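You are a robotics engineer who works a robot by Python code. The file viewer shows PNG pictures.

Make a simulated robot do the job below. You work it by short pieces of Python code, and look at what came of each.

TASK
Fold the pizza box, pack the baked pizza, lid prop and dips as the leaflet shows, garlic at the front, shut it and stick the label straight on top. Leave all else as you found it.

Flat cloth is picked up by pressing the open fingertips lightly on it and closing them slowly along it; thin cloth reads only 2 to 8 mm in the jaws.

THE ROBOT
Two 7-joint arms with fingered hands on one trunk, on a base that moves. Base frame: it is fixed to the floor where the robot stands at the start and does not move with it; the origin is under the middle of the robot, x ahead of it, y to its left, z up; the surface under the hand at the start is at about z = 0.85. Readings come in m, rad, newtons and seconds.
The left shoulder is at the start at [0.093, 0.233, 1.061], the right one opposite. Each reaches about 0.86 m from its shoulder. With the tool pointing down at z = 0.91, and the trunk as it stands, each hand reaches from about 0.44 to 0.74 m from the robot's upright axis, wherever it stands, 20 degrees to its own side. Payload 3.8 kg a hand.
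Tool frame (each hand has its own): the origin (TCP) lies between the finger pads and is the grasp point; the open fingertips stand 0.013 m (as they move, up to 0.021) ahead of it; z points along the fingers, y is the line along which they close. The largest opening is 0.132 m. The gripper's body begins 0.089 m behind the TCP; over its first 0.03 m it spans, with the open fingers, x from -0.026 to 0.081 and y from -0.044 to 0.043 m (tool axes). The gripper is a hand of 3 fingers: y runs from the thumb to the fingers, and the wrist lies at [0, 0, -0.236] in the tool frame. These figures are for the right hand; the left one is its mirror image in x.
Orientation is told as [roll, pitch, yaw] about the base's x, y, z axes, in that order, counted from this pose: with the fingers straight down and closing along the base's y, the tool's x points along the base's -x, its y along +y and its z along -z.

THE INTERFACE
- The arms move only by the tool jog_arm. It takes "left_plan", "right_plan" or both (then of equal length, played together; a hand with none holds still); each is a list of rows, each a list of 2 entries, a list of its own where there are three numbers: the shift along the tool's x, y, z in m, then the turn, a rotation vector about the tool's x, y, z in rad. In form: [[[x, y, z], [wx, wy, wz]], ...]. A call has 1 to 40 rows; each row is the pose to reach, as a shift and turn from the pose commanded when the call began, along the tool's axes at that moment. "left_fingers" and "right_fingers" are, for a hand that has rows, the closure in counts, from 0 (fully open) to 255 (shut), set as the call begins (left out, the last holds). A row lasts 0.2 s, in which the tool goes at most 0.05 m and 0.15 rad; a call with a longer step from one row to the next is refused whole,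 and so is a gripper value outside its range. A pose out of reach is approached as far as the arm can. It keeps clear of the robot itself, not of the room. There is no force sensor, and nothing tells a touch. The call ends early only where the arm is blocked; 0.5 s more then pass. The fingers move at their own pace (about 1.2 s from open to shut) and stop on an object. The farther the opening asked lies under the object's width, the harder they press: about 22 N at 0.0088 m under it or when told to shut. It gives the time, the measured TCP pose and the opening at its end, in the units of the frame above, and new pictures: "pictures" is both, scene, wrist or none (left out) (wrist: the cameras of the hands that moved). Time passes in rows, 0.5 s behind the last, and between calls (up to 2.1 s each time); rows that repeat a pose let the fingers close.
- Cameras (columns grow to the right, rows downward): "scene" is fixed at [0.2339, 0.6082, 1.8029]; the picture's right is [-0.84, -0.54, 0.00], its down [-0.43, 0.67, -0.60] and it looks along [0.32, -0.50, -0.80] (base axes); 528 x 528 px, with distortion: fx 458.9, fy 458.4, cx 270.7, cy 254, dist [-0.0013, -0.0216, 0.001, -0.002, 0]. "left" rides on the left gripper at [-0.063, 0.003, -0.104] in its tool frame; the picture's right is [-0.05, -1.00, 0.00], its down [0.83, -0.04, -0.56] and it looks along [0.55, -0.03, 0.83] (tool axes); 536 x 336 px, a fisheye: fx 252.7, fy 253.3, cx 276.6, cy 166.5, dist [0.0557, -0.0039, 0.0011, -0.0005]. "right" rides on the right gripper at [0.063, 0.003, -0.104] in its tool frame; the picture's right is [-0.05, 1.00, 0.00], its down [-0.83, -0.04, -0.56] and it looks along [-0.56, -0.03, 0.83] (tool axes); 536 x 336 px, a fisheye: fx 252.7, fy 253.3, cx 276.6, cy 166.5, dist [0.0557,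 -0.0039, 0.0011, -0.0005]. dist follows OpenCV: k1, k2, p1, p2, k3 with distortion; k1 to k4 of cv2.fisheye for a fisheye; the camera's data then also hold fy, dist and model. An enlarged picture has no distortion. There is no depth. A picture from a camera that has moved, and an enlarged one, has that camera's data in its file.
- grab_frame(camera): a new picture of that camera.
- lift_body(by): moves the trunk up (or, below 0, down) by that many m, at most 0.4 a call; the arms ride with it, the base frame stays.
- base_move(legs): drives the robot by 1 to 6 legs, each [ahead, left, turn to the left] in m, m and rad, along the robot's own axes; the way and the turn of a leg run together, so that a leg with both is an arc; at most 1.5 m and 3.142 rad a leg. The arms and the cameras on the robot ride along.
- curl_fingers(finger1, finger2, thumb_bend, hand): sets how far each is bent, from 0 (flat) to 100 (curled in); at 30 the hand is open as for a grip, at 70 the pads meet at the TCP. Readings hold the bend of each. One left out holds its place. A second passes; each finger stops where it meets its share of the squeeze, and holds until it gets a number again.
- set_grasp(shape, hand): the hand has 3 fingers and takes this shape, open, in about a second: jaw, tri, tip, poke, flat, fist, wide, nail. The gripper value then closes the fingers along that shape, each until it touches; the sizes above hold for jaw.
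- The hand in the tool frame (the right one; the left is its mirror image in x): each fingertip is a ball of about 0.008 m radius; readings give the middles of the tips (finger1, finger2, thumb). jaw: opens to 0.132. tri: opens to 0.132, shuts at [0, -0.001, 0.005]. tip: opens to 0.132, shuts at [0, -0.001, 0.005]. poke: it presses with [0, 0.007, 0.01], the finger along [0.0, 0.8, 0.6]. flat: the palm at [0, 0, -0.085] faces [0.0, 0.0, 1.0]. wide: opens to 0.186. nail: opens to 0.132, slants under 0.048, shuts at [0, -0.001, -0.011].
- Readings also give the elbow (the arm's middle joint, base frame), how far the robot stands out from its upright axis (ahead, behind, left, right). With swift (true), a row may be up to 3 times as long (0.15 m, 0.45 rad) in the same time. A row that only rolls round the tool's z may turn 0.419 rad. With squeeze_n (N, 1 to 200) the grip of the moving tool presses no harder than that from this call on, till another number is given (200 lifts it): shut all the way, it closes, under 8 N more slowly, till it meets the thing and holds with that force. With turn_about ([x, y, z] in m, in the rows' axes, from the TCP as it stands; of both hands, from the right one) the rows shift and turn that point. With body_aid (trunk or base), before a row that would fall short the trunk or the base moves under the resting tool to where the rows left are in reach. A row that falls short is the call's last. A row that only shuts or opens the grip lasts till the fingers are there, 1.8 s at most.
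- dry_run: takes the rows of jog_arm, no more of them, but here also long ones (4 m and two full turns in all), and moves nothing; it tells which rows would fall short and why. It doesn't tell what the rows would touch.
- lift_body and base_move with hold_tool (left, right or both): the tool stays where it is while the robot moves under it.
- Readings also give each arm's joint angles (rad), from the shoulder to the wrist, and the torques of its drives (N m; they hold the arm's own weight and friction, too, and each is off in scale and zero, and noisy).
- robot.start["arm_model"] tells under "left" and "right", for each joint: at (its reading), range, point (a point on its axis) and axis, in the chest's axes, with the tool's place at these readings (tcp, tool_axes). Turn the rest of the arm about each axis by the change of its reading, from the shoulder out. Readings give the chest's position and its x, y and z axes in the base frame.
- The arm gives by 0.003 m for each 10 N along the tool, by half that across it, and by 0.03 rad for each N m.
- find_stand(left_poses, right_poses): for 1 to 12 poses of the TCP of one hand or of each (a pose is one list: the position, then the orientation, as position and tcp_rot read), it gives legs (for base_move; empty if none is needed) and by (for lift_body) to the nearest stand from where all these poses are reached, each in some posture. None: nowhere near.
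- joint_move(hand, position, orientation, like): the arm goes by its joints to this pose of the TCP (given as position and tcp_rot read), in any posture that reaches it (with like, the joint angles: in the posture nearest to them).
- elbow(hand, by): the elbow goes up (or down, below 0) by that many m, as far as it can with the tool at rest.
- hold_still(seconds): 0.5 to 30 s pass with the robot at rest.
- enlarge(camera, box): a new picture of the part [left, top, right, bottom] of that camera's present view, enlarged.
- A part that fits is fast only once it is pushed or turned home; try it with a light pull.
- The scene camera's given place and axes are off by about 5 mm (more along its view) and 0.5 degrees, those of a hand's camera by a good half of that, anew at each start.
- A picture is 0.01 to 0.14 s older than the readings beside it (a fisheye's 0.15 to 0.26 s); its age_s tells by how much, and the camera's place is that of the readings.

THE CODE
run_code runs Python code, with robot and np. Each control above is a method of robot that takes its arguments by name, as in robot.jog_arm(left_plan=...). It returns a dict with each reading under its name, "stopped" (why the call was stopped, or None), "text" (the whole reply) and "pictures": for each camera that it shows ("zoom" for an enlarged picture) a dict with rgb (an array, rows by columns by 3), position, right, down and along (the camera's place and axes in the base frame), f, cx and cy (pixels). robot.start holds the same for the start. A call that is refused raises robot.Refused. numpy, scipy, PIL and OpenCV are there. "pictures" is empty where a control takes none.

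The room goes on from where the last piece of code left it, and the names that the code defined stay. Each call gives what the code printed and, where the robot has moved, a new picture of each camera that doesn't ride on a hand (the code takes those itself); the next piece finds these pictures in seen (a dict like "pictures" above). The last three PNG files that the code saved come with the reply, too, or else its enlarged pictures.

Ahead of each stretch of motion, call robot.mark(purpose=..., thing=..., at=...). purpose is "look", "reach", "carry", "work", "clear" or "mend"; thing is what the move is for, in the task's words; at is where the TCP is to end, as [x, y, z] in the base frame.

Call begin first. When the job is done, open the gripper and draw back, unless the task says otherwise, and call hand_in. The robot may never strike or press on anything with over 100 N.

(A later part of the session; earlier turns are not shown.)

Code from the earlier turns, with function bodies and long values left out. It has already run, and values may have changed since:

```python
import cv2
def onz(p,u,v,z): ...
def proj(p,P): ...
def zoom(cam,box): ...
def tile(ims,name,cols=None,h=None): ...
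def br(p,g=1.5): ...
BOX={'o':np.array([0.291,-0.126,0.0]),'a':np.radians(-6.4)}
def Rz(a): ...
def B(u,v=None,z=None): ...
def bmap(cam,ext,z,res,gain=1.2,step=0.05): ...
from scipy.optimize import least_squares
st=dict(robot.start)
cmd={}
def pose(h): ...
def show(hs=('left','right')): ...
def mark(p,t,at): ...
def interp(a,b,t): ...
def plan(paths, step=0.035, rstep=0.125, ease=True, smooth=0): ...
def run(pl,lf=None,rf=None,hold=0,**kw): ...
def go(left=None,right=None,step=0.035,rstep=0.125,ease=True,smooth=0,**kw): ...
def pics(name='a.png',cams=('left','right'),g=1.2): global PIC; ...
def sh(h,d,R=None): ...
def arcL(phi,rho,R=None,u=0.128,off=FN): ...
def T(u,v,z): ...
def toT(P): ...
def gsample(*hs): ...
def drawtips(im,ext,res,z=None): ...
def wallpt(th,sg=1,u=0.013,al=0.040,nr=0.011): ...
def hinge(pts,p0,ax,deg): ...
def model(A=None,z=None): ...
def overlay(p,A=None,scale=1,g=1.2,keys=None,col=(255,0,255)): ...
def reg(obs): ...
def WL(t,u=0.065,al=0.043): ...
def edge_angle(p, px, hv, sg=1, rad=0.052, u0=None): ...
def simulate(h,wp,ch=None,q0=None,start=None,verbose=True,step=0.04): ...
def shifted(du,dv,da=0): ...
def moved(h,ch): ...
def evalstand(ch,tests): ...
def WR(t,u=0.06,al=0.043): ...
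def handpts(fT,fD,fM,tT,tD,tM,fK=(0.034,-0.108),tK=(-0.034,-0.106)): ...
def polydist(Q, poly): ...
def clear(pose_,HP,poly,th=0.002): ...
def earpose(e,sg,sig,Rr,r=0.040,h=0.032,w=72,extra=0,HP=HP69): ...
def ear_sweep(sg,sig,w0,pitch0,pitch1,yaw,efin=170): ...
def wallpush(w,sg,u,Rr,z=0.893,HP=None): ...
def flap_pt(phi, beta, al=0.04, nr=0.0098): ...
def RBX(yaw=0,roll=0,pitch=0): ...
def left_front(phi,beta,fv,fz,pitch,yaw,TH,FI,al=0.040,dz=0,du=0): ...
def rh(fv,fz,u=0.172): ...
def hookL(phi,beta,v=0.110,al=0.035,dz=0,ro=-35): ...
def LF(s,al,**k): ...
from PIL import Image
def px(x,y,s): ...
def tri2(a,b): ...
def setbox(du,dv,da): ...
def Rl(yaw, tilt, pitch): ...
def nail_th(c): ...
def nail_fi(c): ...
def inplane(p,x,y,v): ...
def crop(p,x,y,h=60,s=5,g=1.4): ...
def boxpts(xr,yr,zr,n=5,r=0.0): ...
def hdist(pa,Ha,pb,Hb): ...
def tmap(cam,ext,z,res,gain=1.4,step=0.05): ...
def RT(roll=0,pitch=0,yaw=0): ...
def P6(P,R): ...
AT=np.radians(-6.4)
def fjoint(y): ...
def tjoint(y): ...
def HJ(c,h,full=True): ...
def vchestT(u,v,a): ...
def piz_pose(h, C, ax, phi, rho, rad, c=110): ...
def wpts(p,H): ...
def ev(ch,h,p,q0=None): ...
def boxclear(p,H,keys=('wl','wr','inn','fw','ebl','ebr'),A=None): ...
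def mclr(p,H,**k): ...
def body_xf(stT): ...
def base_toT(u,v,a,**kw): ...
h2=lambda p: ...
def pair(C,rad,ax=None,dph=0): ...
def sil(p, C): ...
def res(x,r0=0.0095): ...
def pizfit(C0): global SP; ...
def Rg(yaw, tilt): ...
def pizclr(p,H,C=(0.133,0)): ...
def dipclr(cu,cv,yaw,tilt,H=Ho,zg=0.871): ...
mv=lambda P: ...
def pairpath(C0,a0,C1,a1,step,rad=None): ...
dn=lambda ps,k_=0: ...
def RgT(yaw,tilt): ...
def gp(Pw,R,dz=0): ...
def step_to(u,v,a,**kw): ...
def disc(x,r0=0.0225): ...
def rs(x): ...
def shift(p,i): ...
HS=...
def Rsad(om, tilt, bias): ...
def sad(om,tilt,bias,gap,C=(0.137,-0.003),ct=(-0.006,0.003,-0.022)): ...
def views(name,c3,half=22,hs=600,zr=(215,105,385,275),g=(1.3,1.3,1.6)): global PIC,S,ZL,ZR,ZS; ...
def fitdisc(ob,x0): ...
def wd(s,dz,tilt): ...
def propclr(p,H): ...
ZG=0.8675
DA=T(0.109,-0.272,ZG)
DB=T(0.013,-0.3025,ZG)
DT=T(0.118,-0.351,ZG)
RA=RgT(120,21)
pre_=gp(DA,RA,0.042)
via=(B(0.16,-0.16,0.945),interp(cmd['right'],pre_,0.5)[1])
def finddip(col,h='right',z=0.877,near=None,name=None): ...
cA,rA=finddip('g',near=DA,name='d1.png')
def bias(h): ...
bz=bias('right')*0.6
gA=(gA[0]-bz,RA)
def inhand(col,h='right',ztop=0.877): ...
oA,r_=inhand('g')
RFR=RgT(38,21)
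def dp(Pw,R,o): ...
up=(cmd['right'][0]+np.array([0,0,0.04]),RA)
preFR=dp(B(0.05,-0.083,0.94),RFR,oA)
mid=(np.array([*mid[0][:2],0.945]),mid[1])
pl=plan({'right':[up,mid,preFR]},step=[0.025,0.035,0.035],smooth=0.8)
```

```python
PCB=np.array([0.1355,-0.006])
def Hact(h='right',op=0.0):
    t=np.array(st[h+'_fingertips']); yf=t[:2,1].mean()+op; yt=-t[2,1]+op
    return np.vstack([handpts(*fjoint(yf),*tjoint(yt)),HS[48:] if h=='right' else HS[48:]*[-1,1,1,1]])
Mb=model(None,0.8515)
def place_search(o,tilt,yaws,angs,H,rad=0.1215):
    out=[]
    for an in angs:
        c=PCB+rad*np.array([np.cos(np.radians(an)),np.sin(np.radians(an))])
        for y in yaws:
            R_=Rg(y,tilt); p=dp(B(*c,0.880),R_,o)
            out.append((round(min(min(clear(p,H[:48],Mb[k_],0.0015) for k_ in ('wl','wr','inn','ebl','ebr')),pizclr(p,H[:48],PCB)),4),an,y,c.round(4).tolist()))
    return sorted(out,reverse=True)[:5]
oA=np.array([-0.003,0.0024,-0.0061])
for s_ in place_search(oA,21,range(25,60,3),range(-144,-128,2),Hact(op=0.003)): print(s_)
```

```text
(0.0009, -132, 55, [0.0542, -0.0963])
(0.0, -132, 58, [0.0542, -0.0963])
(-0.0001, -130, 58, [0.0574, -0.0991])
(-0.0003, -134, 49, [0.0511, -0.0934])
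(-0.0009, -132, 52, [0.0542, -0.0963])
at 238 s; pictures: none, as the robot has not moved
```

```python
obot=oA+RA.T@np.array([0,0,-0.027])
def ps2(ob_,tilts,yaws,angs,H,rad=0.122,zb=0.8555):
    out=[]
    for an in angs:
      c=PCB+rad*np.array([np.cos(np.radians(an)),np.sin(np.radians(an))])
      for tilt in tilts:
        best=None
        for y in yaws:
            p=dp(B(*c,zb),Rg(y,tilt),ob_); cl={k_:round(clear(p,H[:48],Mb[k_],0.0015),4) for k_ in ('wl','wr','inn','ebl','ebr')}; cl['piz']=round(pizclr(p,H[:48],PCB),4)
            m=min(cl.values())
            if best is None or m>best[0]: best=(m,y,{k_:v for k_,v in cl.items() if v<0.02})
        print(an,c.round(4),tilt,best)
ps2(obot,(21,26,31),range(25,65,2),(-138,-136,-134),Hact(op=0.002))
```

```text
-138 [ 0.0448 -0.0876] 21 (-0.0012, 37, {'wr': -0.0009, 'inn': -0.0012, 'piz': 0.009})
-138 [ 0.0448 -0.0876] 26 (0.0015, 37, {'wr': 0.0015, 'inn': 0.002, 'piz': 0.0074})
-138 [ 0.0448 -0.0876] 31 (0.0042, 39, {'wr': 0.0054, 'inn': 0.0042, 'piz': 0.0065})
-136 [ 0.0477 -0.0907] 21 (-0.0009, 43, {'wr': -0.0005, 'inn': -0.0009, 'piz': 0.0107})
-136 [ 0.0477 -0.0907] 26 (0.0023, 43, {'wr': 0.0024, 'inn': 0.0023, 'piz': 0.0091})
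-136 [ 0.0477 -0.0907] 31 (0.0052, 43, {'wr': 0.0052, 'inn': 0.0052, 'piz': 0.0074})
-134 [ 0.0508 -0.0938] 21 (-0.0001, 49, {'wr': 0.0003, 'inn': -0.0001, 'piz': 0.0124})
-134 [ 0.0508 -0.0938] 26 (0.0029, 49, {'wr': 0.0034, 'inn': 0.0029, 'piz': 0.0108})
-134 [ 0.0508 -0.0938] 31 (0.0056, 49, {'wr': 0.0056, 'inn': 0.0056, 'piz': 0.0091})
at 238 s; pictures: none, as the robot has not moved
```

```python
cFR=PCB+0.1225*np.array([np.cos(np.radians(-137)),np.sin(np.radians(-137))]); R_=Rg(40,29)
pFR=dp(B(*cFR,0.8557),R_,obot); b_=bias('right')*0.6; pFR=(pFR[0]-b_,R_); p1=(pFR[0]+np.array([0,0,0.03])+Rz(BOX['a'])@np.array([0.003,0.003,0]),R_)
simulate('right',[p1,pFR],verbose=False)
mark('carry','garlic dip',pFR[0])
r=go(right=[p1,pFR],step=[0.02,0.011],smooth=0.5)
show(); pics('d1.png',('right',),g=1.3)
```

```text
right min vT -0.189 err 0.0 margin 0.15 elb zmin 1.15
left tcp [0.248  0.205  0.9986] err mm [ 0.5 -0.2 -0.3] rot [ 0.003 -0.001  0.003] w 0.0798 elb [-0.03  0.54  1.15] q [ 2.1   1.82 -1.4   1.8  -1.04  1.01 -1.63]
   tips [[0.2928, 0.224, 0.9918], [0.2788, 0.2368, 0.9782], [0.2114, 0.1739, 1.0048]] tool [[-0.0116, 0.0474, 0.0057], [0.0117, 0.047, 0.0053], [0.0005, -0.0483, 0.0039]] bend [46.0, 46.0, 46.0]
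right tcp [ 0.0469 -0.092   0.8783] err mm [ 0.9  0.4 -0.6] rot [ 0.001 -0.     0.001] w 0.0299 elb [-0.09 -0.2   1.16] q [ 2.41  0.45 -1.84  1.23 -1.02  1.77  1.63]
   tips [[0.0234, -0.0846, 0.8789], [0.0378, -0.0688, 0.8679], [0.0604, -0.1108, 0.8745]] tool [[0.0119, 0.0208, 0.0059], [-0.012, 0.0236, 0.0053], [-0.0003, -0.0231, 0.0042]] bend [62.0, 60.0, 61.0]
at 240 s; pictures: scene, d1.png
```

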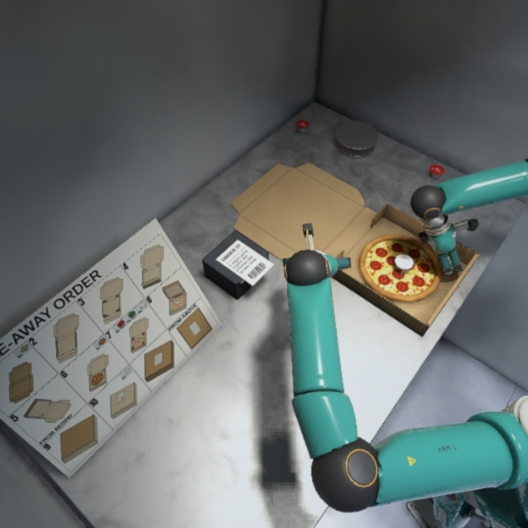

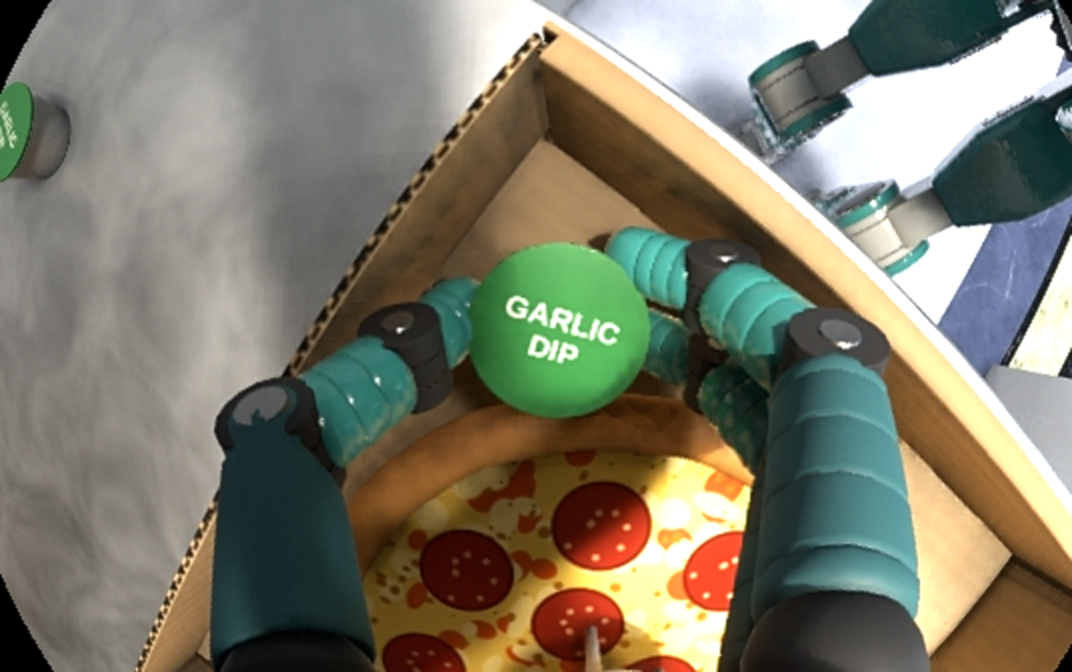

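```python
RTm=RgT(135,31); preT=gp(DT+Rz(AT)@np.array([0.001,-0.003,0]),RTm,0.042)
def exit_up(h,dz=0.055,back=0.010):
    P,R=cmd[h]; e=-R[:,2]*[1,1,0]; e/=np.linalg.norm(e); return [(P+np.array([0,0,0.014])+e*0.003,R),(P+np.array([0,0,dz])+e*back,R)]
ex=exit_up('right'); via=interp(ex[1],preT,0.5); via=(np.array([*via[0][:2],0.945]),via[1])
simulate('right',ex+[via,preT,gp(DT,RTm)],verbose=False)
H=np.vstack([HJ(120,'right'),HS[-54:]]); print('wall',(toT(wpts(gp(DT,RTm),H))[:,1]-H[:,3]).min()+0.432)
mark('clear','garlic dip',ex[1][0])
r=run({'right':[cmd['right']]},rf=172)
pl=plan({'right':ex+[via,preT]},step=[0.014,0.028,0.035,0.035],smooth=0.7)
run({'right':pl['right'][:3]})
mark('reach','tomato dip',gp(DT,RTm)[0])
run({'right':pl['right'][3:]},rf=122)
show(); cT_,r_=finddip('r',near=DT,name='d1.png')
```

```text
right min vT -0.316 err 0.0 margin 0.13 elb zmin 1.14
wall 0.03420562826888923
left tcp [0.248  0.2051 0.9987] err mm [ 0.5 -0.1 -0.2] rot [0.001 0.001 0.001] w 0.0798 elb [-0.03  0.54  1.15] q [ 2.1   1.82 -1.4   1.8  -1.04  1.01 -1.63]
   tips [[0.2928, 0.224, 0.9918], [0.2789, 0.2367, 0.9782], [0.2114, 0.174, 1.005]] tool [[-0.0116, 0.0474, 0.0057], [0.0117, 0.047, 0.0053], [0.0005, -0.0483, 0.0039]] bend [46.0, 46.0, 46.0]
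right tcp [ 0.2229 -0.3658  0.913 ] err mm [-1.8  0.1 -0.4] rot [ 0.006  0.002 -0.001] w 0.0691 elb [-0.15 -0.33  1.16] q [ 2.32  0.9  -1.86  1.14 -1.61  1.14 -0.38]
   tips [[0.2021, -0.405, 0.9157], [0.1879, -0.39, 0.9028], [0.2547, -0.3358, 0.9098]] tool [[0.0124, 0.0425, 0.0041], [-0.0119, 0.0418, 0.0047], [-0.0002, -0.0437, 0.0037]] bend [49.0, 49.0, 49.0]
dip T [ 0.1216 -0.3572  0.877 ] r 0.0212 sd 0.0001
at 245 s; pictures: scene, d1.png
```

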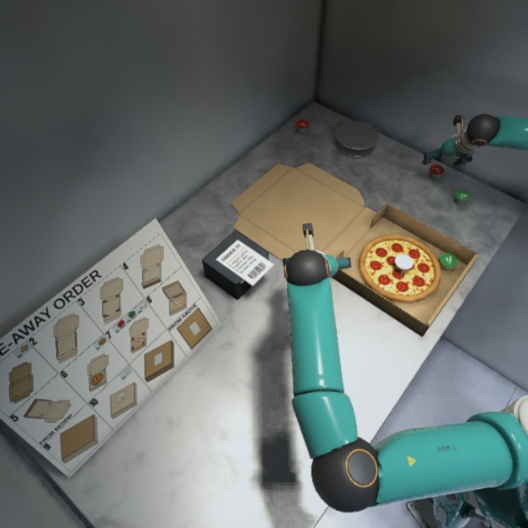

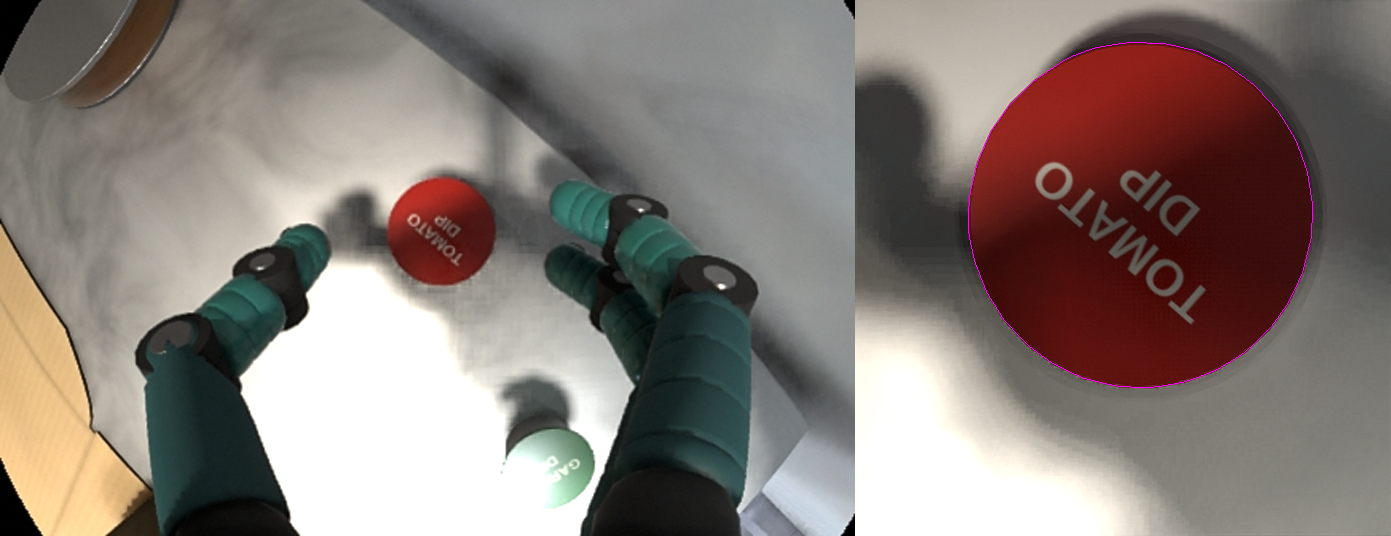

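```python
e=Rz(AT+np.radians(135))@np.array([0.0025,0,0])
gT=gp(np.array([cT_[0],cT_[1],0.8665])+e,RTm); gT=(gT[0]-bias('right')*0.6,RTm)
mark('reach','tomato dip',gT[0])
r=go(right=[gT],step=0.02)
mark('work','tomato dip',gT[0])
r=run({'right':[gT]},rf=255,squeeze_n=10,hold=2)
show(); pics('d1.png',('right',),g=1.3); oT,r_=inhand('r'); print(oT.round(4))
```

```text
left tcp [0.2479 0.2051 0.9987] err mm [ 0.4 -0.2 -0.2] rot [0.001 0.001 0.001] w 0.0798 elb [-0.03  0.54  1.15] q [ 2.1   1.82 -1.4   1.8  -1.04  1.01 -1.63]
   tips [[0.2927, 0.224, 0.9918], [0.2788, 0.2367, 0.9782], [0.2113, 0.174, 1.005]] tool [[-0.0116, 0.0474, 0.0057], [0.0117, 0.047, 0.0053], [0.0005, -0.0483, 0.0039]] bend [46.0, 46.0, 46.0]
right tcp [ 0.2268 -0.3674  0.8709] err mm [ 0.2 -0.   0.3] rot [ 0.005 -0.    -0.001] w 0.0309 elb [-0.15 -0.33  1.14] q [ 2.26  0.88 -1.87  1.14 -1.65  1.08 -0.33]
   tips [[0.2194, -0.3932, 0.8731], [0.2032, -0.3805, 0.8603], [0.2432, -0.353, 0.8675]] tool [[0.0122, 0.0236, 0.0046], [-0.0119, 0.0259, 0.0052], [-0.0004, -0.0218, 0.0038]] bend [61.0, 59.0, 62.0]
dip T [ 0.1147 -0.3537  0.877 ] r 0.0215 sd 0.0001
[ 0.0001  0.0018 -0.0071]
at 248 s; pictures: scene, d1.png
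```

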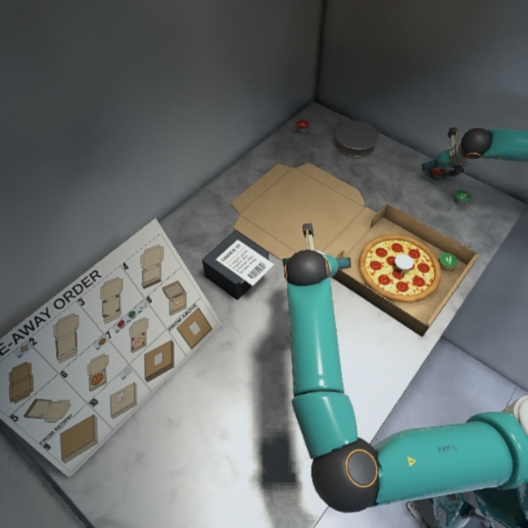

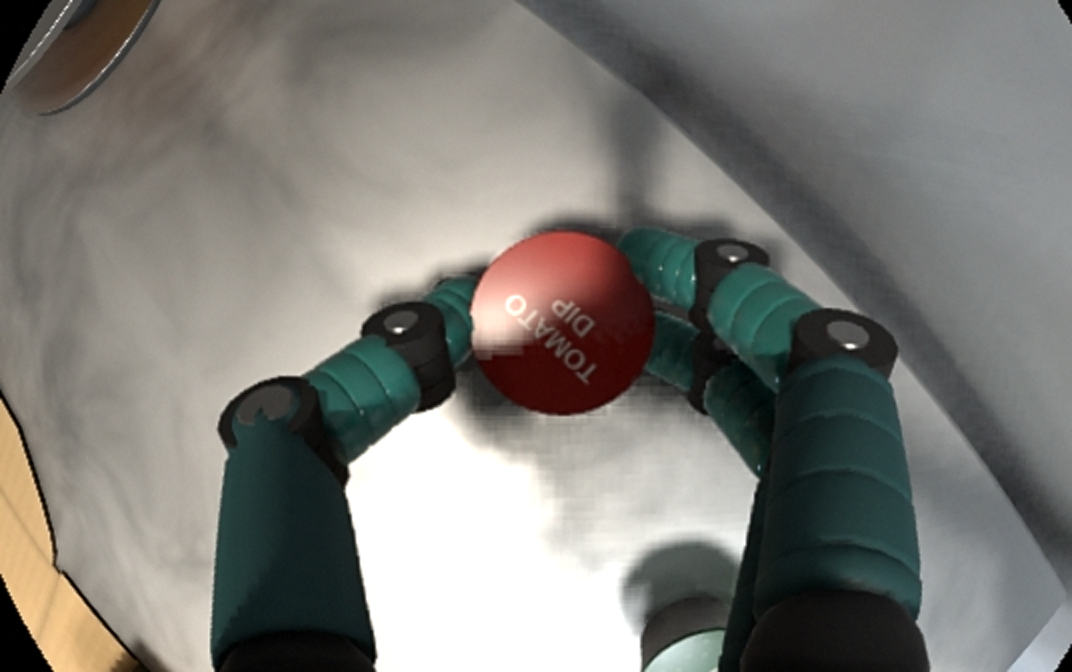

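```python
obot=oT+RTm.T@np.array([0,0,-0.027]); obot[1]-=0.0005
ps2(obot,(31,34),range(120,160,2),(-45,-43,-41),Hact(op=0.003),zb=0.854)
cRR=PCB+0.1225*np.array([np.cos(np.radians(-42)),np.sin(np.radians(-42))]); R_=Rg(138,32)
preR=dp(B(cRR[0]-0.003,cRR[1]+0.003,0.917),R_,obot); up=(cmd['right'][0]+np.array([0,0.005,0.04]),RTm); mid=interp(up,preR,0.45); mid=(np.array([*mid[0][:2],0.945]),mid[1])
simulate('right',[up,mid,preR],verbose=False)
pl=plan({'right':[up,mid,preR]},step=[0.025,0.035,0.035],smooth=0.8); print([round(float((p[0]+p[1]@obot)[2]),3) for p in pl['right']])
mark('carry','tomato dip',dp(B(*cRR,0.854),R_,obot)[0])
r=run(pl); show(); pics('d1.png',('right',),g=1.1)
im=bmap('right',(0.10,0.30,-0.16,0.04),0.862,0.0003,1.3,0.025)
cv2.circle(im,(int((0.04-PCB[1])/0.0003),int((0.30-PCB[0])/0.0003)),int(0.1011/0.0003),(255,0,255),1)
Image.fromarray(im).save('d2.png'); Image.fromarray(overlay(PIC['right'],None,2,1.1,keys=('wr','ebr','bw'))).save('d3.png')
```

```text
-45 [ 0.2218 -0.0923] 31 (0.0001, 120, {'wr': 0.0001, 'ebr': 0.0029, 'piz': 0.0017})
-45 [ 0.2218 -0.0923] 34 (0.0007, 122, {'wr': 0.0007, 'ebr': 0.0054, 'piz': 0.0014})
-43 [ 0.2247 -0.0892] 31 (0.0022, 124, {'wr': 0.0022, 'ebr': 0.0029, 'piz': 0.0026})
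-43 [ 0.2247 -0.0892] 34 (0.0024, 128, {'wr': 0.0024, 'ebr': 0.0061, 'piz': 0.0033})
-41 [ 0.2276 -0.086 ] 31 (0.0039, 132, {'wr': 0.0039, 'ebr': 0.0046, 'piz': 0.0055})
-41 [ 0.2276 -0.086 ] 34 (0.0045, 134, {'wr': 0.0045, 'ebr': 0.0062, 'piz': 0.0053})
right min vT -0.314 err 0.0 margin 0.48 elb zmin 1.15
[0.862, 0.883, 0.897, 0.906, 0.915, 0.921, 0.922, 0.921, 0.919, 0.918, 0.917]
left tcp [0.248 0.205 0.999] err mm [ 0.5 -0.2  0.1] rot [0.001 0.001 0.001] w 0.0798 elb [-0.03  0.54  1.14] q [ 2.11  1.82 -1.4   1.8  -1.04  1.03 -1.63]
   tips [[0.2928, 0.2239, 0.9921], [0.2789, 0.2366, 0.9785], [0.2114, 0.1739, 1.0053]] tool [[-0.0116, 0.0474, 0.0057], [0.0117, 0.047, 0.0053], [0.0005, -0.0483, 0.0039]] bend [46.0, 46.0, 46.0]
right tcp [ 0.2266 -0.0877  0.9379] err mm [-0.2 -1.5 -0.1] rot [ 0.004  0.    -0.006] w 0.0304 elb [-0.1  -0.18  1.18] q [ 2.51  0.44 -1.8   1.17 -1.55  1.35  0.04]
   tips [[0.2201, -0.1137, 0.9404], [0.2037, -0.1018, 0.9271], [0.2425, -0.0727, 0.9345]] tool [[0.0122, 0.0236, 0.0046], [-0.0119, 0.0259, 0.0052], [-0.0004, -0.0218, 0.0038]] bend [60.0, 59.0, 62.0]
at 251 s; pictures: scene, d1.png, d2.png, d3.png
```

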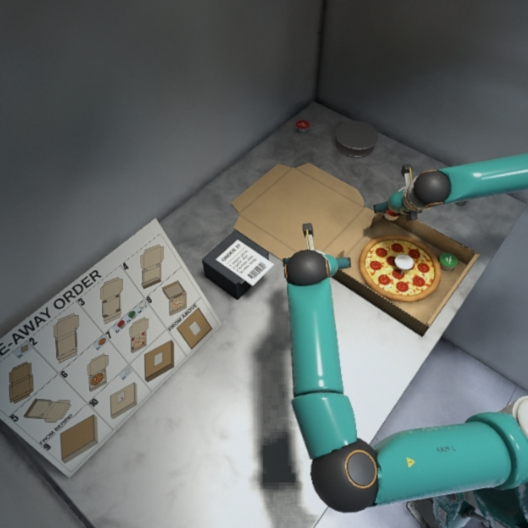

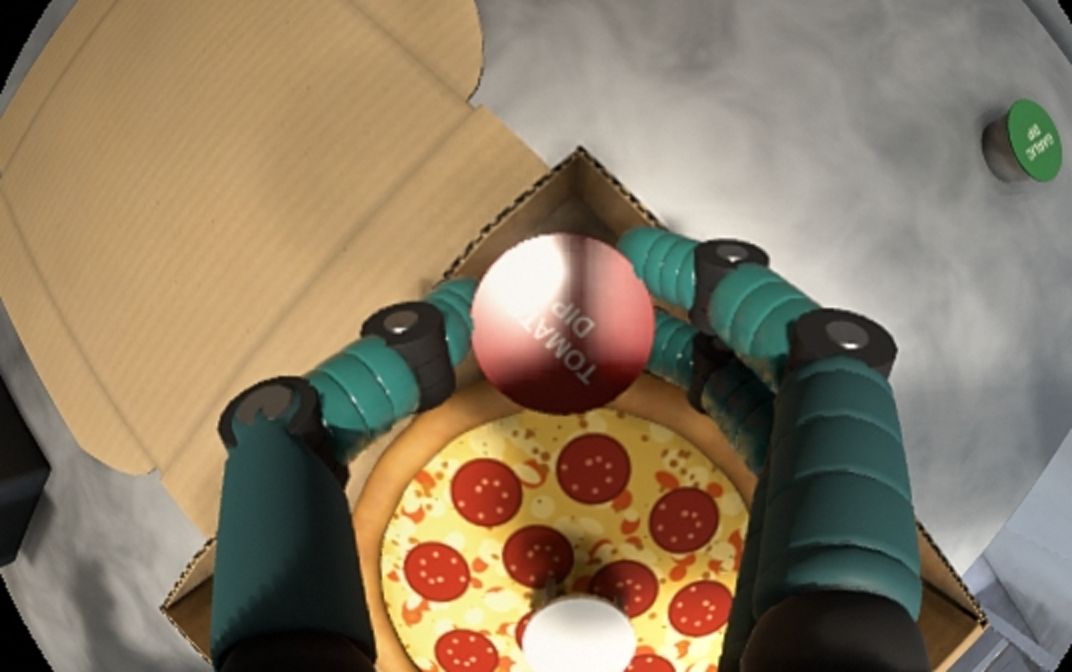

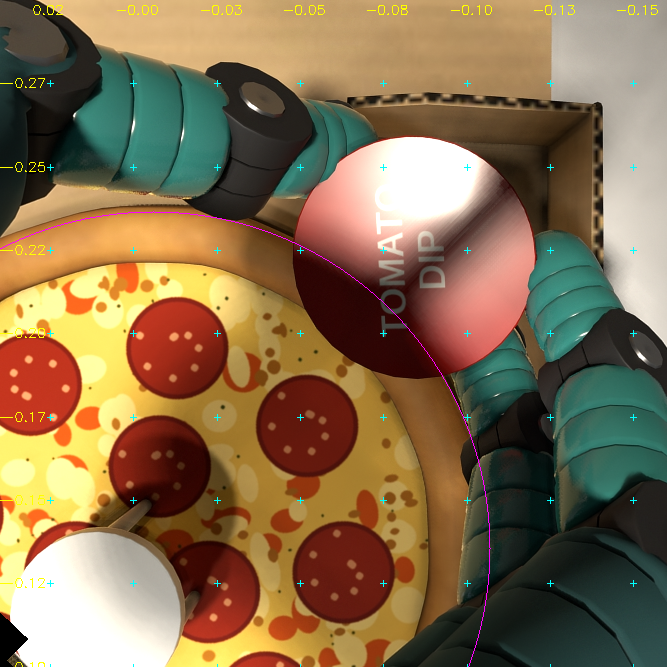

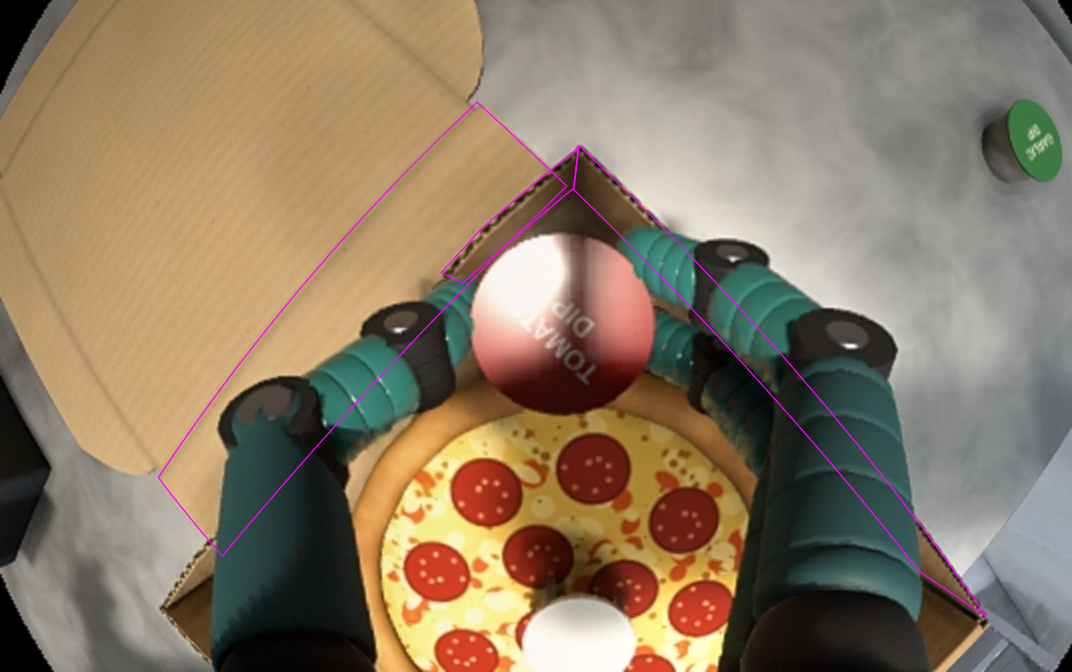

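```python
PCB=np.array([0.1365,-0.005]); cRR=PCB+0.1225*np.array([np.cos(np.radians(-41.5)),np.sin(np.radians(-41.5))]); R_=Rg(132,32)
pRR=dp(B(*cRR,0.8542),R_,obot); pRR=(pRR[0]-bias('right')*0.6,R_); p1=(pRR[0]+np.array([0,0,0.03])+Rz(BOX['a'])@np.array([-0.002,0.002,0]),R_)
mark('carry','tomato dip',pRR[0])
r=go(right=[p1,pRR],step=[0.02,0.011],smooth=0.5)
show(); pics('d1.png',('right',),g=1.2)
for yb,tb in ((215,-20),(225,-20),(235,-22),(225,-24)):
    RB_=RgT(yb,tb); print(yb,tb); simulate('right',[gp(DB,RB_,0.045),gp(DB,RB_)],start=(T(0.1,-0.15,0.95),RgT(170,0)))
```

```text
left tcp [0.2479 0.205  0.9987] err mm [ 0.4 -0.2 -0.2] rot [0.001 0.001 0.001] w 0.0798 elb [-0.03  0.54  1.14] q [ 2.11  1.82 -1.4   1.8  -1.04  1.02 -1.63]
   tips [[0.2927, 0.2239, 0.9918], [0.2788, 0.2366, 0.9782], [0.2113, 0.1739, 1.005]] tool [[-0.0116, 0.0474, 0.0057], [0.0117, 0.047, 0.0053], [0.0005, -0.0483, 0.0039]] bend [46.0, 46.0, 46.0]
right tcp [ 0.2307 -0.0875  0.8768] err mm [-0.8 -0.7  1.6] rot [-0.    -0.    -0.004] w 0.0299 elb [-0.08 -0.17  1.15] q [ 2.42  0.35 -1.85  1.11 -1.6   1.32  0.17]
   tips [[0.2216, -0.1127, 0.8794], [0.2065, -0.0993, 0.8661], [0.2481, -0.0742, 0.8734]] tool [[0.0122, 0.0236, 0.0046], [-0.0119, 0.0259, 0.0052], [-0.0004, -0.0218, 0.0038]] bend [60.0, 59.0, 62.0]
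215 -20
   0 [ 2.26  0.67 -1.65  0.71 -1.38  1.88 -2.1 ] elbT [-0.22 -0.26  1.13] wrT [ 0.08 -0.26  1.14] e 0.0 0.0
   1 [ 2.19  0.68 -1.66  0.76 -1.39  1.81 -2.06] elbT [-0.22 -0.27  1.11] wrT [ 0.08 -0.26  1.09] e 0.0 0.0
right min vT -0.27 err 0.0 margin 0.12 elb zmin 1.11
225 -20
   0 [ 2.27  0.72 -1.66  0.83 -1.41  1.84 -2.19] elbT [-0.23 -0.27  1.13] wrT [ 0.07 -0.25  1.14] e 0.0 0.0
   1 [ 2.2   0.72 -1.67  0.88 -1.42  1.77 -2.16] elbT [-0.22 -0.28  1.11] wrT [ 0.07 -0.25  1.09] e 0.0 0.0
right min vT -0.28 err 0.0 margin 0.16 elb zmin 1.11
235 -22
   0 [ 2.28  0.74 -1.68  0.93 -1.45  1.82 -2.3 ] elbT [-0.23 -0.28  1.14] wrT [ 0.07 -0.23  1.14] e 0.0 0.0
   1 [ 2.22  0.74 -1.69  0.96 -1.46  1.75 -2.26] elbT [-0.23 -0.28  1.12] wrT [ 0.07 -0.23  1.09] e 0.0 0.0
right min vT -0.283 err 0.0 margin 0.18 elb zmin 1.12
225 -24
   0 [ 2.27  0.66 -1.69  0.75 -1.43  1.88 -2.23] elbT [-0.21 -0.26  1.13] wrT [ 0.08 -0.23  1.13] e 0.0 0.0
   1 [ 2.21  0.66 -1.7   0.79 -1.44  1.81 -2.19] elbT [-0.21 -0.26  1.11] wrT [ 0.08 -0.23  1.09] e 0.0 0.0
right min vT -0.263 err 0.0 margin 0.12 elb zmin 1.11
at 252 s; pictures: scene, d1.png
```

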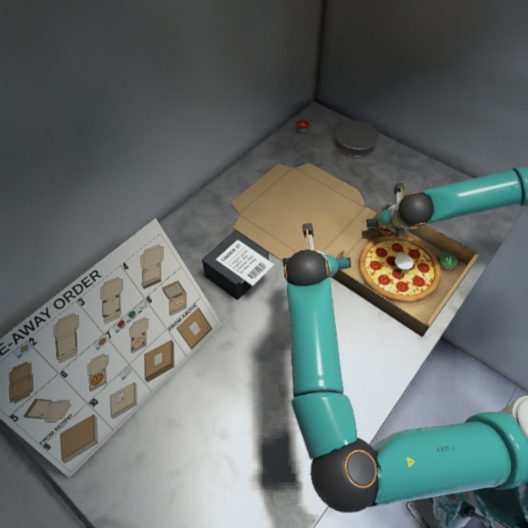

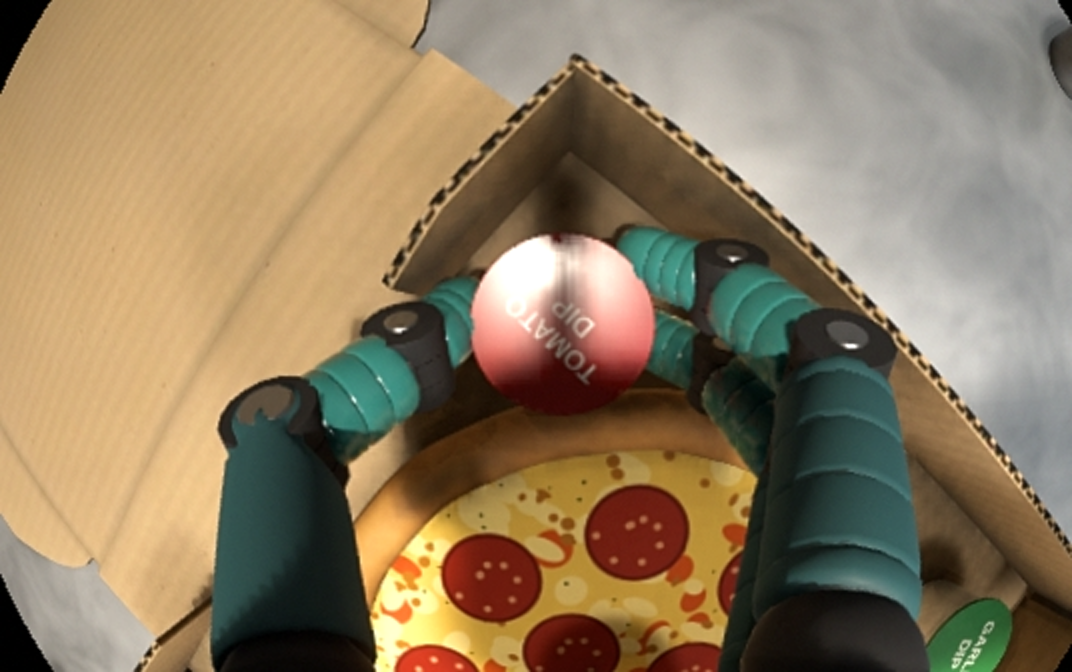

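```python
RB_=RgT(230,-22); DB=T(0.014,-0.305,ZG); preB=gp(DB,RB_,0.042)
mark('carry','tomato dip',cmd['right'][0])
r=run({'right':[sh('right',(0,0,-0.0022))]})
ex=exit_up('right'); via=interp(ex[1],preB,0.5); via=(np.array([*via[0][:2],0.965]),via[1])
mark('clear','tomato dip',ex[1][0])
r=run({'right':[cmd['right']]},rf=172)
pl=plan({'right':ex+[via,preB]},step=[0.014,0.028,0.035,0.035],rstep=0.135,smooth=0.7)
H=np.vstack([HJ(122,'right'),HS[-54:]]); print([min(boxclear(p,H).values()) for p in pl['right'][3:]])
simulate('right',ex+[via,preB],verbose=False)
run({'right':pl['right'][:3]})
mark('reach','garlic dip',gp(DB,RB_)[0])
run({'right':pl['right'][3:]},rf=122)
show(); cB,r_=finddip('g',near=DB,name='d1.png')
```

```text
[0.012, 0.02, 0.037, 0.031, 0.028, 0.031, 0.04, 0.048, 0.057, 0.068, 0.081, 0.095, 0.108, 0.107, 0.108]
right min vT -0.268 err 0.0 margin 0.2 elb zmin 1.14
left tcp [0.2479 0.2051 0.9988] err mm [ 0.4 -0.2 -0.1] rot [0.001 0.001 0.001] w 0.0798 elb [-0.03  0.54  1.15] q [ 2.1   1.82 -1.4   1.8  -1.04  1.02 -1.63]
   tips [[0.2927, 0.224, 0.9919], [0.2788, 0.2367, 0.9783], [0.2113, 0.174, 1.0051]] tool [[-0.0116, 0.0474, 0.0057], [0.0117, 0.047, 0.0053], [0.0005, -0.0483, 0.0039]] bend [46.0, 46.0, 46.0]
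right tcp [ 0.1239 -0.3198  0.9131] err mm [-0.1 -1.8 -0.6] rot [-0.001  0.002 -0.003] w 0.068 elb [-0.12 -0.28  1.14] q [ 2.29  0.7  -1.75  0.84 -1.38  1.81 -2.27]
   tips [[0.1619, -0.3402, 0.9033], [0.1469, -0.357, 0.9118], [0.0897, -0.2938, 0.9099]] tool [[0.0116, 0.0423, 0.0058], [-0.0125, 0.0414, 0.0064], [-0.0004, -0.0429, 0.0037]] bend [49.0, 49.0, 49.0]
dip T [ 0.0137 -0.3068  0.877 ] r 0.0215 sd 0.0002
at 259 s; pictures: scene, d1.png
```

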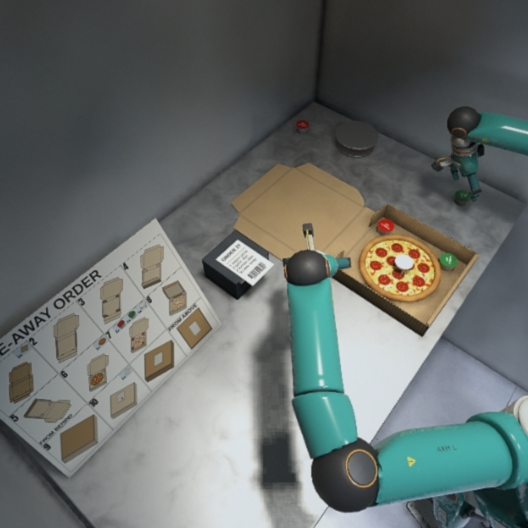

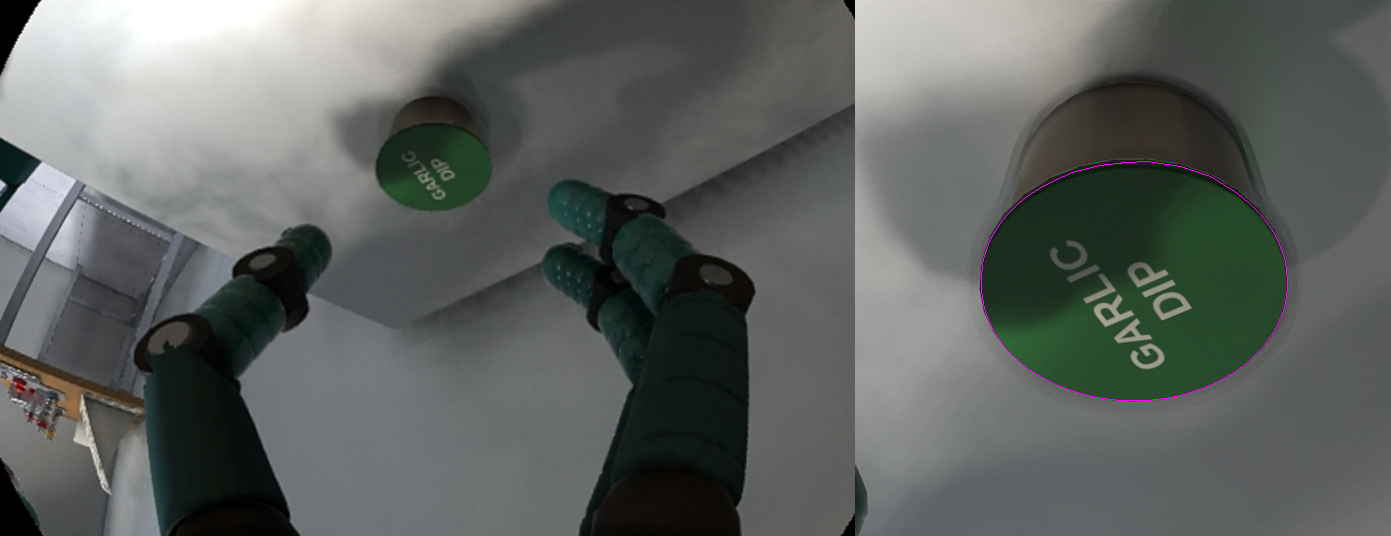

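```python
gB=gp(np.array([cB[0],cB[1],0.8672]),RB_); gB=(gB[0]-bias('right')*0.6,RB_)
mark('reach','garlic dip',gB[0])
r=go(right=[gB],step=0.02)
mark('work','garlic dip',gB[0])
r=run({'right':[gB]},rf=255,squeeze_n=10,hold=2)
show(); oB,r_=inhand('g'); print(oB.round(4)); pics('d0.png',('right',),g=1.3)
obot=oB+RB_.T@np.array([0,0,-0.027])
ps2(obot,(-22,-26),range(125,160,2),(132,134,136),Hact(op=0.003),zb=0.8545)
```

```text
left tcp [0.2479 0.2051 0.9987] err mm [ 0.4 -0.2 -0.2] rot [0.001 0.001 0.001] w 0.0798 elb [-0.03  0.54  1.15] q [ 2.1   1.82 -1.4   1.8  -1.04  1.02 -1.63]
   tips [[0.2927, 0.224, 0.9918], [0.2788, 0.2367, 0.9782], [0.2113, 0.174, 1.005]] tool [[-0.0116, 0.0474, 0.0057], [0.0117, 0.047, 0.0053], [0.0005, -0.0483, 0.0039]] bend [46.0, 46.0, 46.0]
right tcp [ 0.1219 -0.3195  0.8725] err mm [-1.8 -0.8  0.8] rot [-0.001  0.002 -0.003] w 0.0311 elb [-0.12 -0.29  1.12] q [ 2.23  0.71 -1.75  0.88 -1.4   1.74 -2.23]
   tips [[0.1453, -0.3265, 0.8632], [0.1307, -0.3443, 0.8721], [0.1022, -0.3049, 0.8694]] tool [[0.0123, 0.0225, 0.005], [-0.0124, 0.0226, 0.0054], [-0.0001, -0.0245, 0.0034]] bend [62.0, 61.0, 60.0]
dip T [ 0.0131 -0.3089  0.877 ] r 0.0252 sd 0.0014
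[-0.0043  0.0011 -0.0031]
132 [0.0549 0.0857] -22 (0.0062, 127, {'wl': 0.0172, 'inn': 0.0066, 'piz': 0.0062})
132 [0.0549 0.0857] -26 (0.0059, 125, {'wl': 0.0198, 'inn': 0.0079, 'piz': 0.0059})
134 [0.0518 0.0828] -22 (0.0052, 131, {'wl': 0.0172, 'inn': 0.0053, 'piz': 0.0052})
134 [0.0518 0.0828] -26 (0.0057, 127, {'inn': 0.0057, 'piz': 0.0059})
136 [0.0487 0.0797] -22 (0.0042, 135, {'wl': 0.0172, 'inn': 0.0042, 'piz': 0.0043})
136 [0.0487 0.0797] -26 (0.0047, 131, {'inn': 0.0047, 'piz': 0.005})
at 263 s; pictures: scene, d0.png
```

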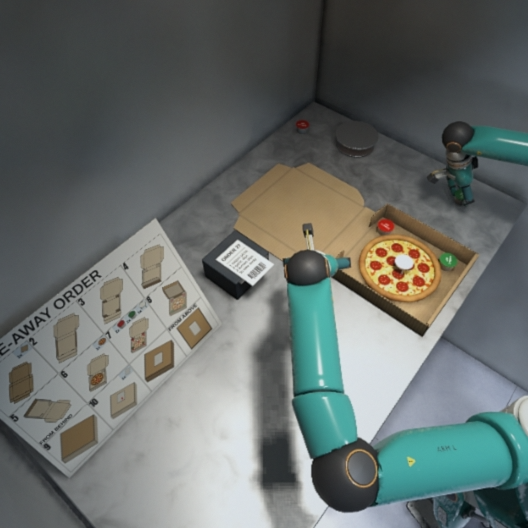

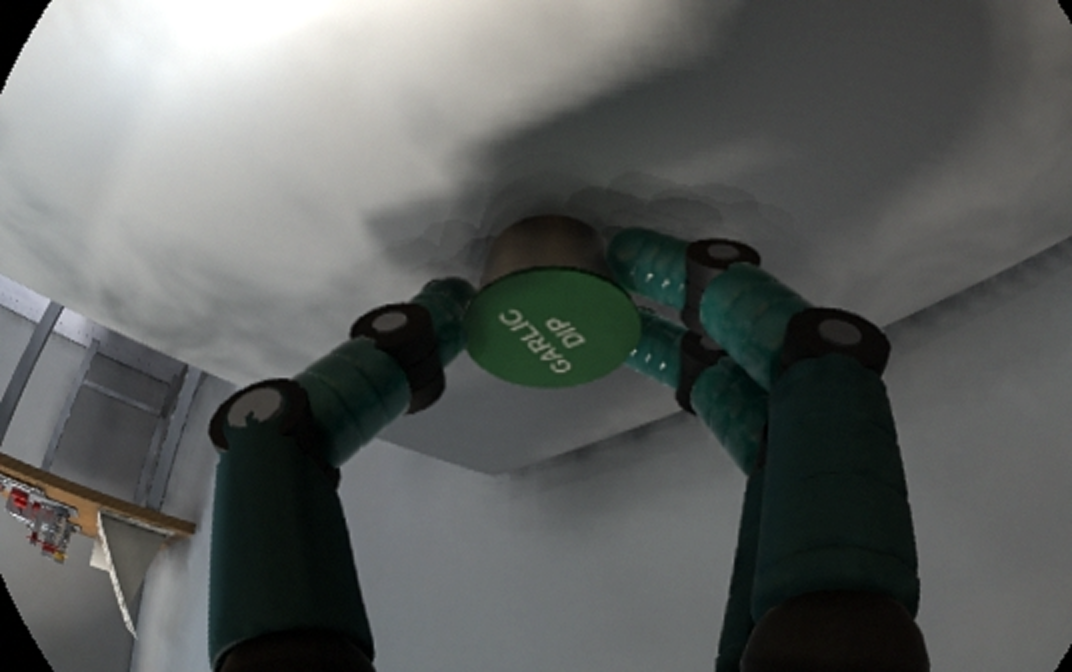

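```python
show()
```

```text
left tcp [0.2479 0.2051 0.9987] err mm [ 0.4 -0.2 -0.2] rot [0.001 0.001 0.001] w 0.0798 elb [-0.03  0.54  1.15] q [ 2.1   1.82 -1.4   1.8  -1.04  1.02 -1.63]
   tips [[0.2927, 0.224, 0.9918], [0.2788, 0.2367, 0.9782], [0.2113, 0.174, 1.005]] tool [[-0.0116, 0.0474, 0.0057], [0.0117, 0.047, 0.0053], [0.0005, -0.0483, 0.0039]] bend [46.0, 46.0, 46.0]
right tcp [ 0.1219 -0.3195  0.8725] err mm [-1.8 -0.8  0.8] rot [-0.001  0.002 -0.003] w 0.0311 elb [-0.12 -0.29  1.12] q [ 2.23  0.71 -1.75  0.88 -1.4   1.74 -2.23]
   tips [[0.1453, -0.3265, 0.8632], [0.1307, -0.3443, 0.8721], [0.1022, -0.3049, 0.8694]] tool [[0.0123, 0.0225, 0.005], [-0.0124, 0.0226, 0.0054], [-0.0001, -0.0245, 0.0034]] bend [62.0, 61.0, 60.0]
at 263 s; pictures: none, as the robot has not moved
```

```python
p=robot.grab_frame(camera='scene')['pictures']['scene']
pics('c2_a.png')
from PIL import Image
Image.fromarray(p['rgb']).resize((1056,1056),Image.LANCZOS).save('c2_scene.png')
```

```text
at 263 s; pictures: c2_a.png, c2_scene.png
```

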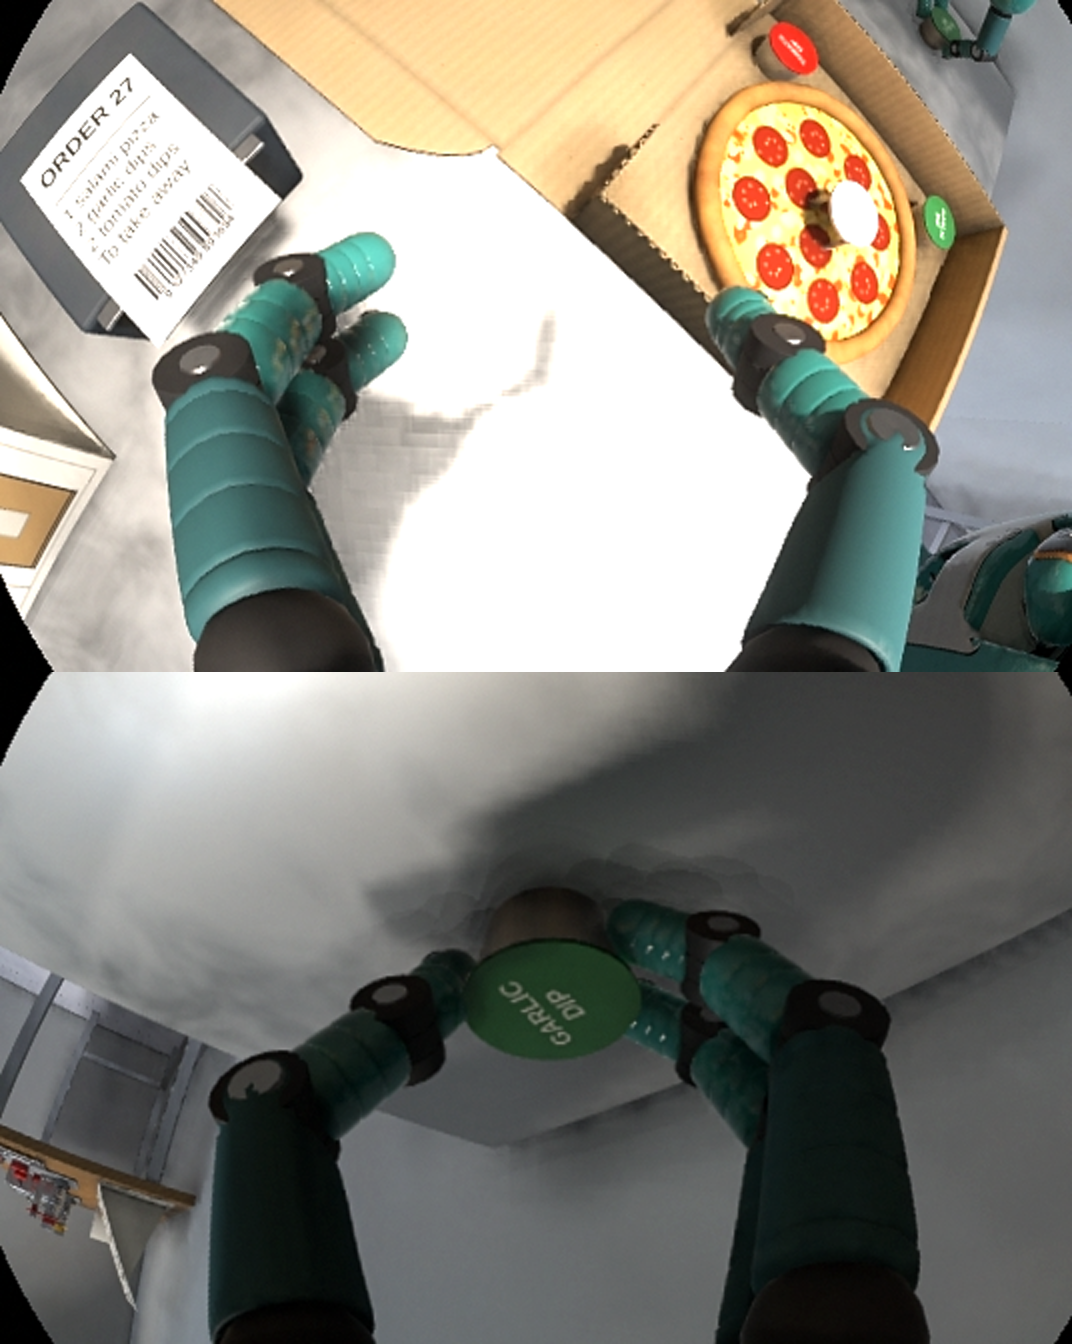

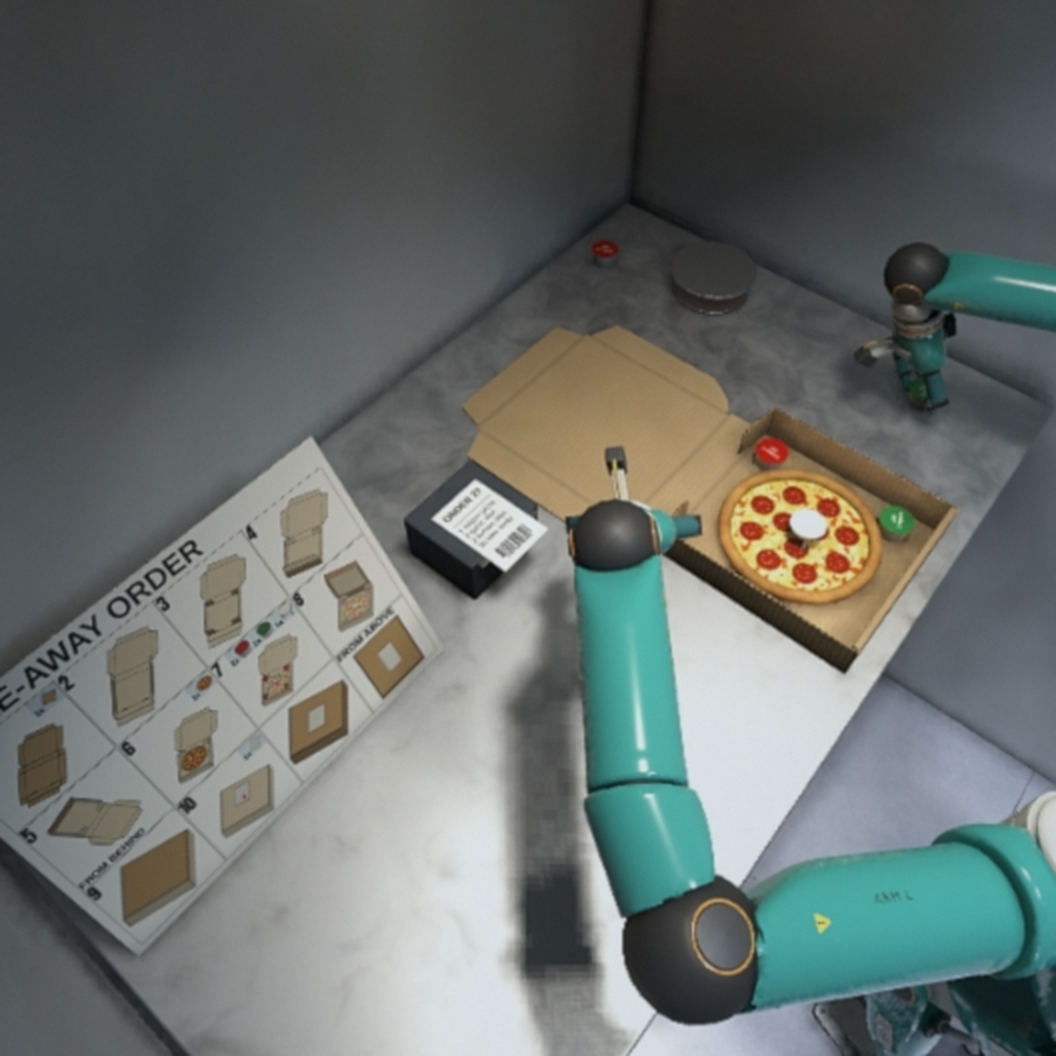

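```python
Z=zoom('right',[215,100,335,220])
im=cv2.GaussianBlur(Z['rgb'].astype(float),(0,0),1.2)
m=((im[...,1]>1.35*im[...,0])&(im[...,1]>1.25*im[...,2])&(im[...,2]<0.78*im[...,1])).astype(np.uint8)
m=cv2.morphologyEx(m,cv2.MORPH_OPEN,np.ones((9,9),np.uint8))
cn=max(cv2.findContours(m,cv2.RETR_EXTERNAL,cv2.CHAIN_APPROX_NONE)[0],key=cv2.contourArea)[:,0].astype(float)
hull=cv2.convexHull(cn.astype(np.float32))[:,0].astype(float)
v=br(Z,2.0).copy(); cv2.polylines(v,[hull.astype(np.int32)],True,(255,0,255),1)
for zz in (0.875,0.877,0.879):
    Q=onz(Z,hull[:,0],hull[:,1],zz); s_=least_squares(lambda x:np.hypot(Q[:,0]-x[0],Q[:,1]-x[1])-x[2],[*Q[:,:2].mean(0),0.02],loss='soft_l1',f_scale=0.0004)
    P,R=pose('right'); print(zz,s_.x[2].round(4),np.std(s_.fun).round(4),(R.T@(np.array([*s_.x[:2],zz])-P)).round(4))
tile([v],'c2_b.png',h=600)
```

```text
0.875 0.025 0.0015 [-0.0068  0.0003  0.0001]
0.877 0.0243 0.0014 [-0.0047  0.0004 -0.0029]
0.879 0.0236 0.0014 [-0.0027  0.0005 -0.0059]
at 263 s; pictures: c2_b.png
```

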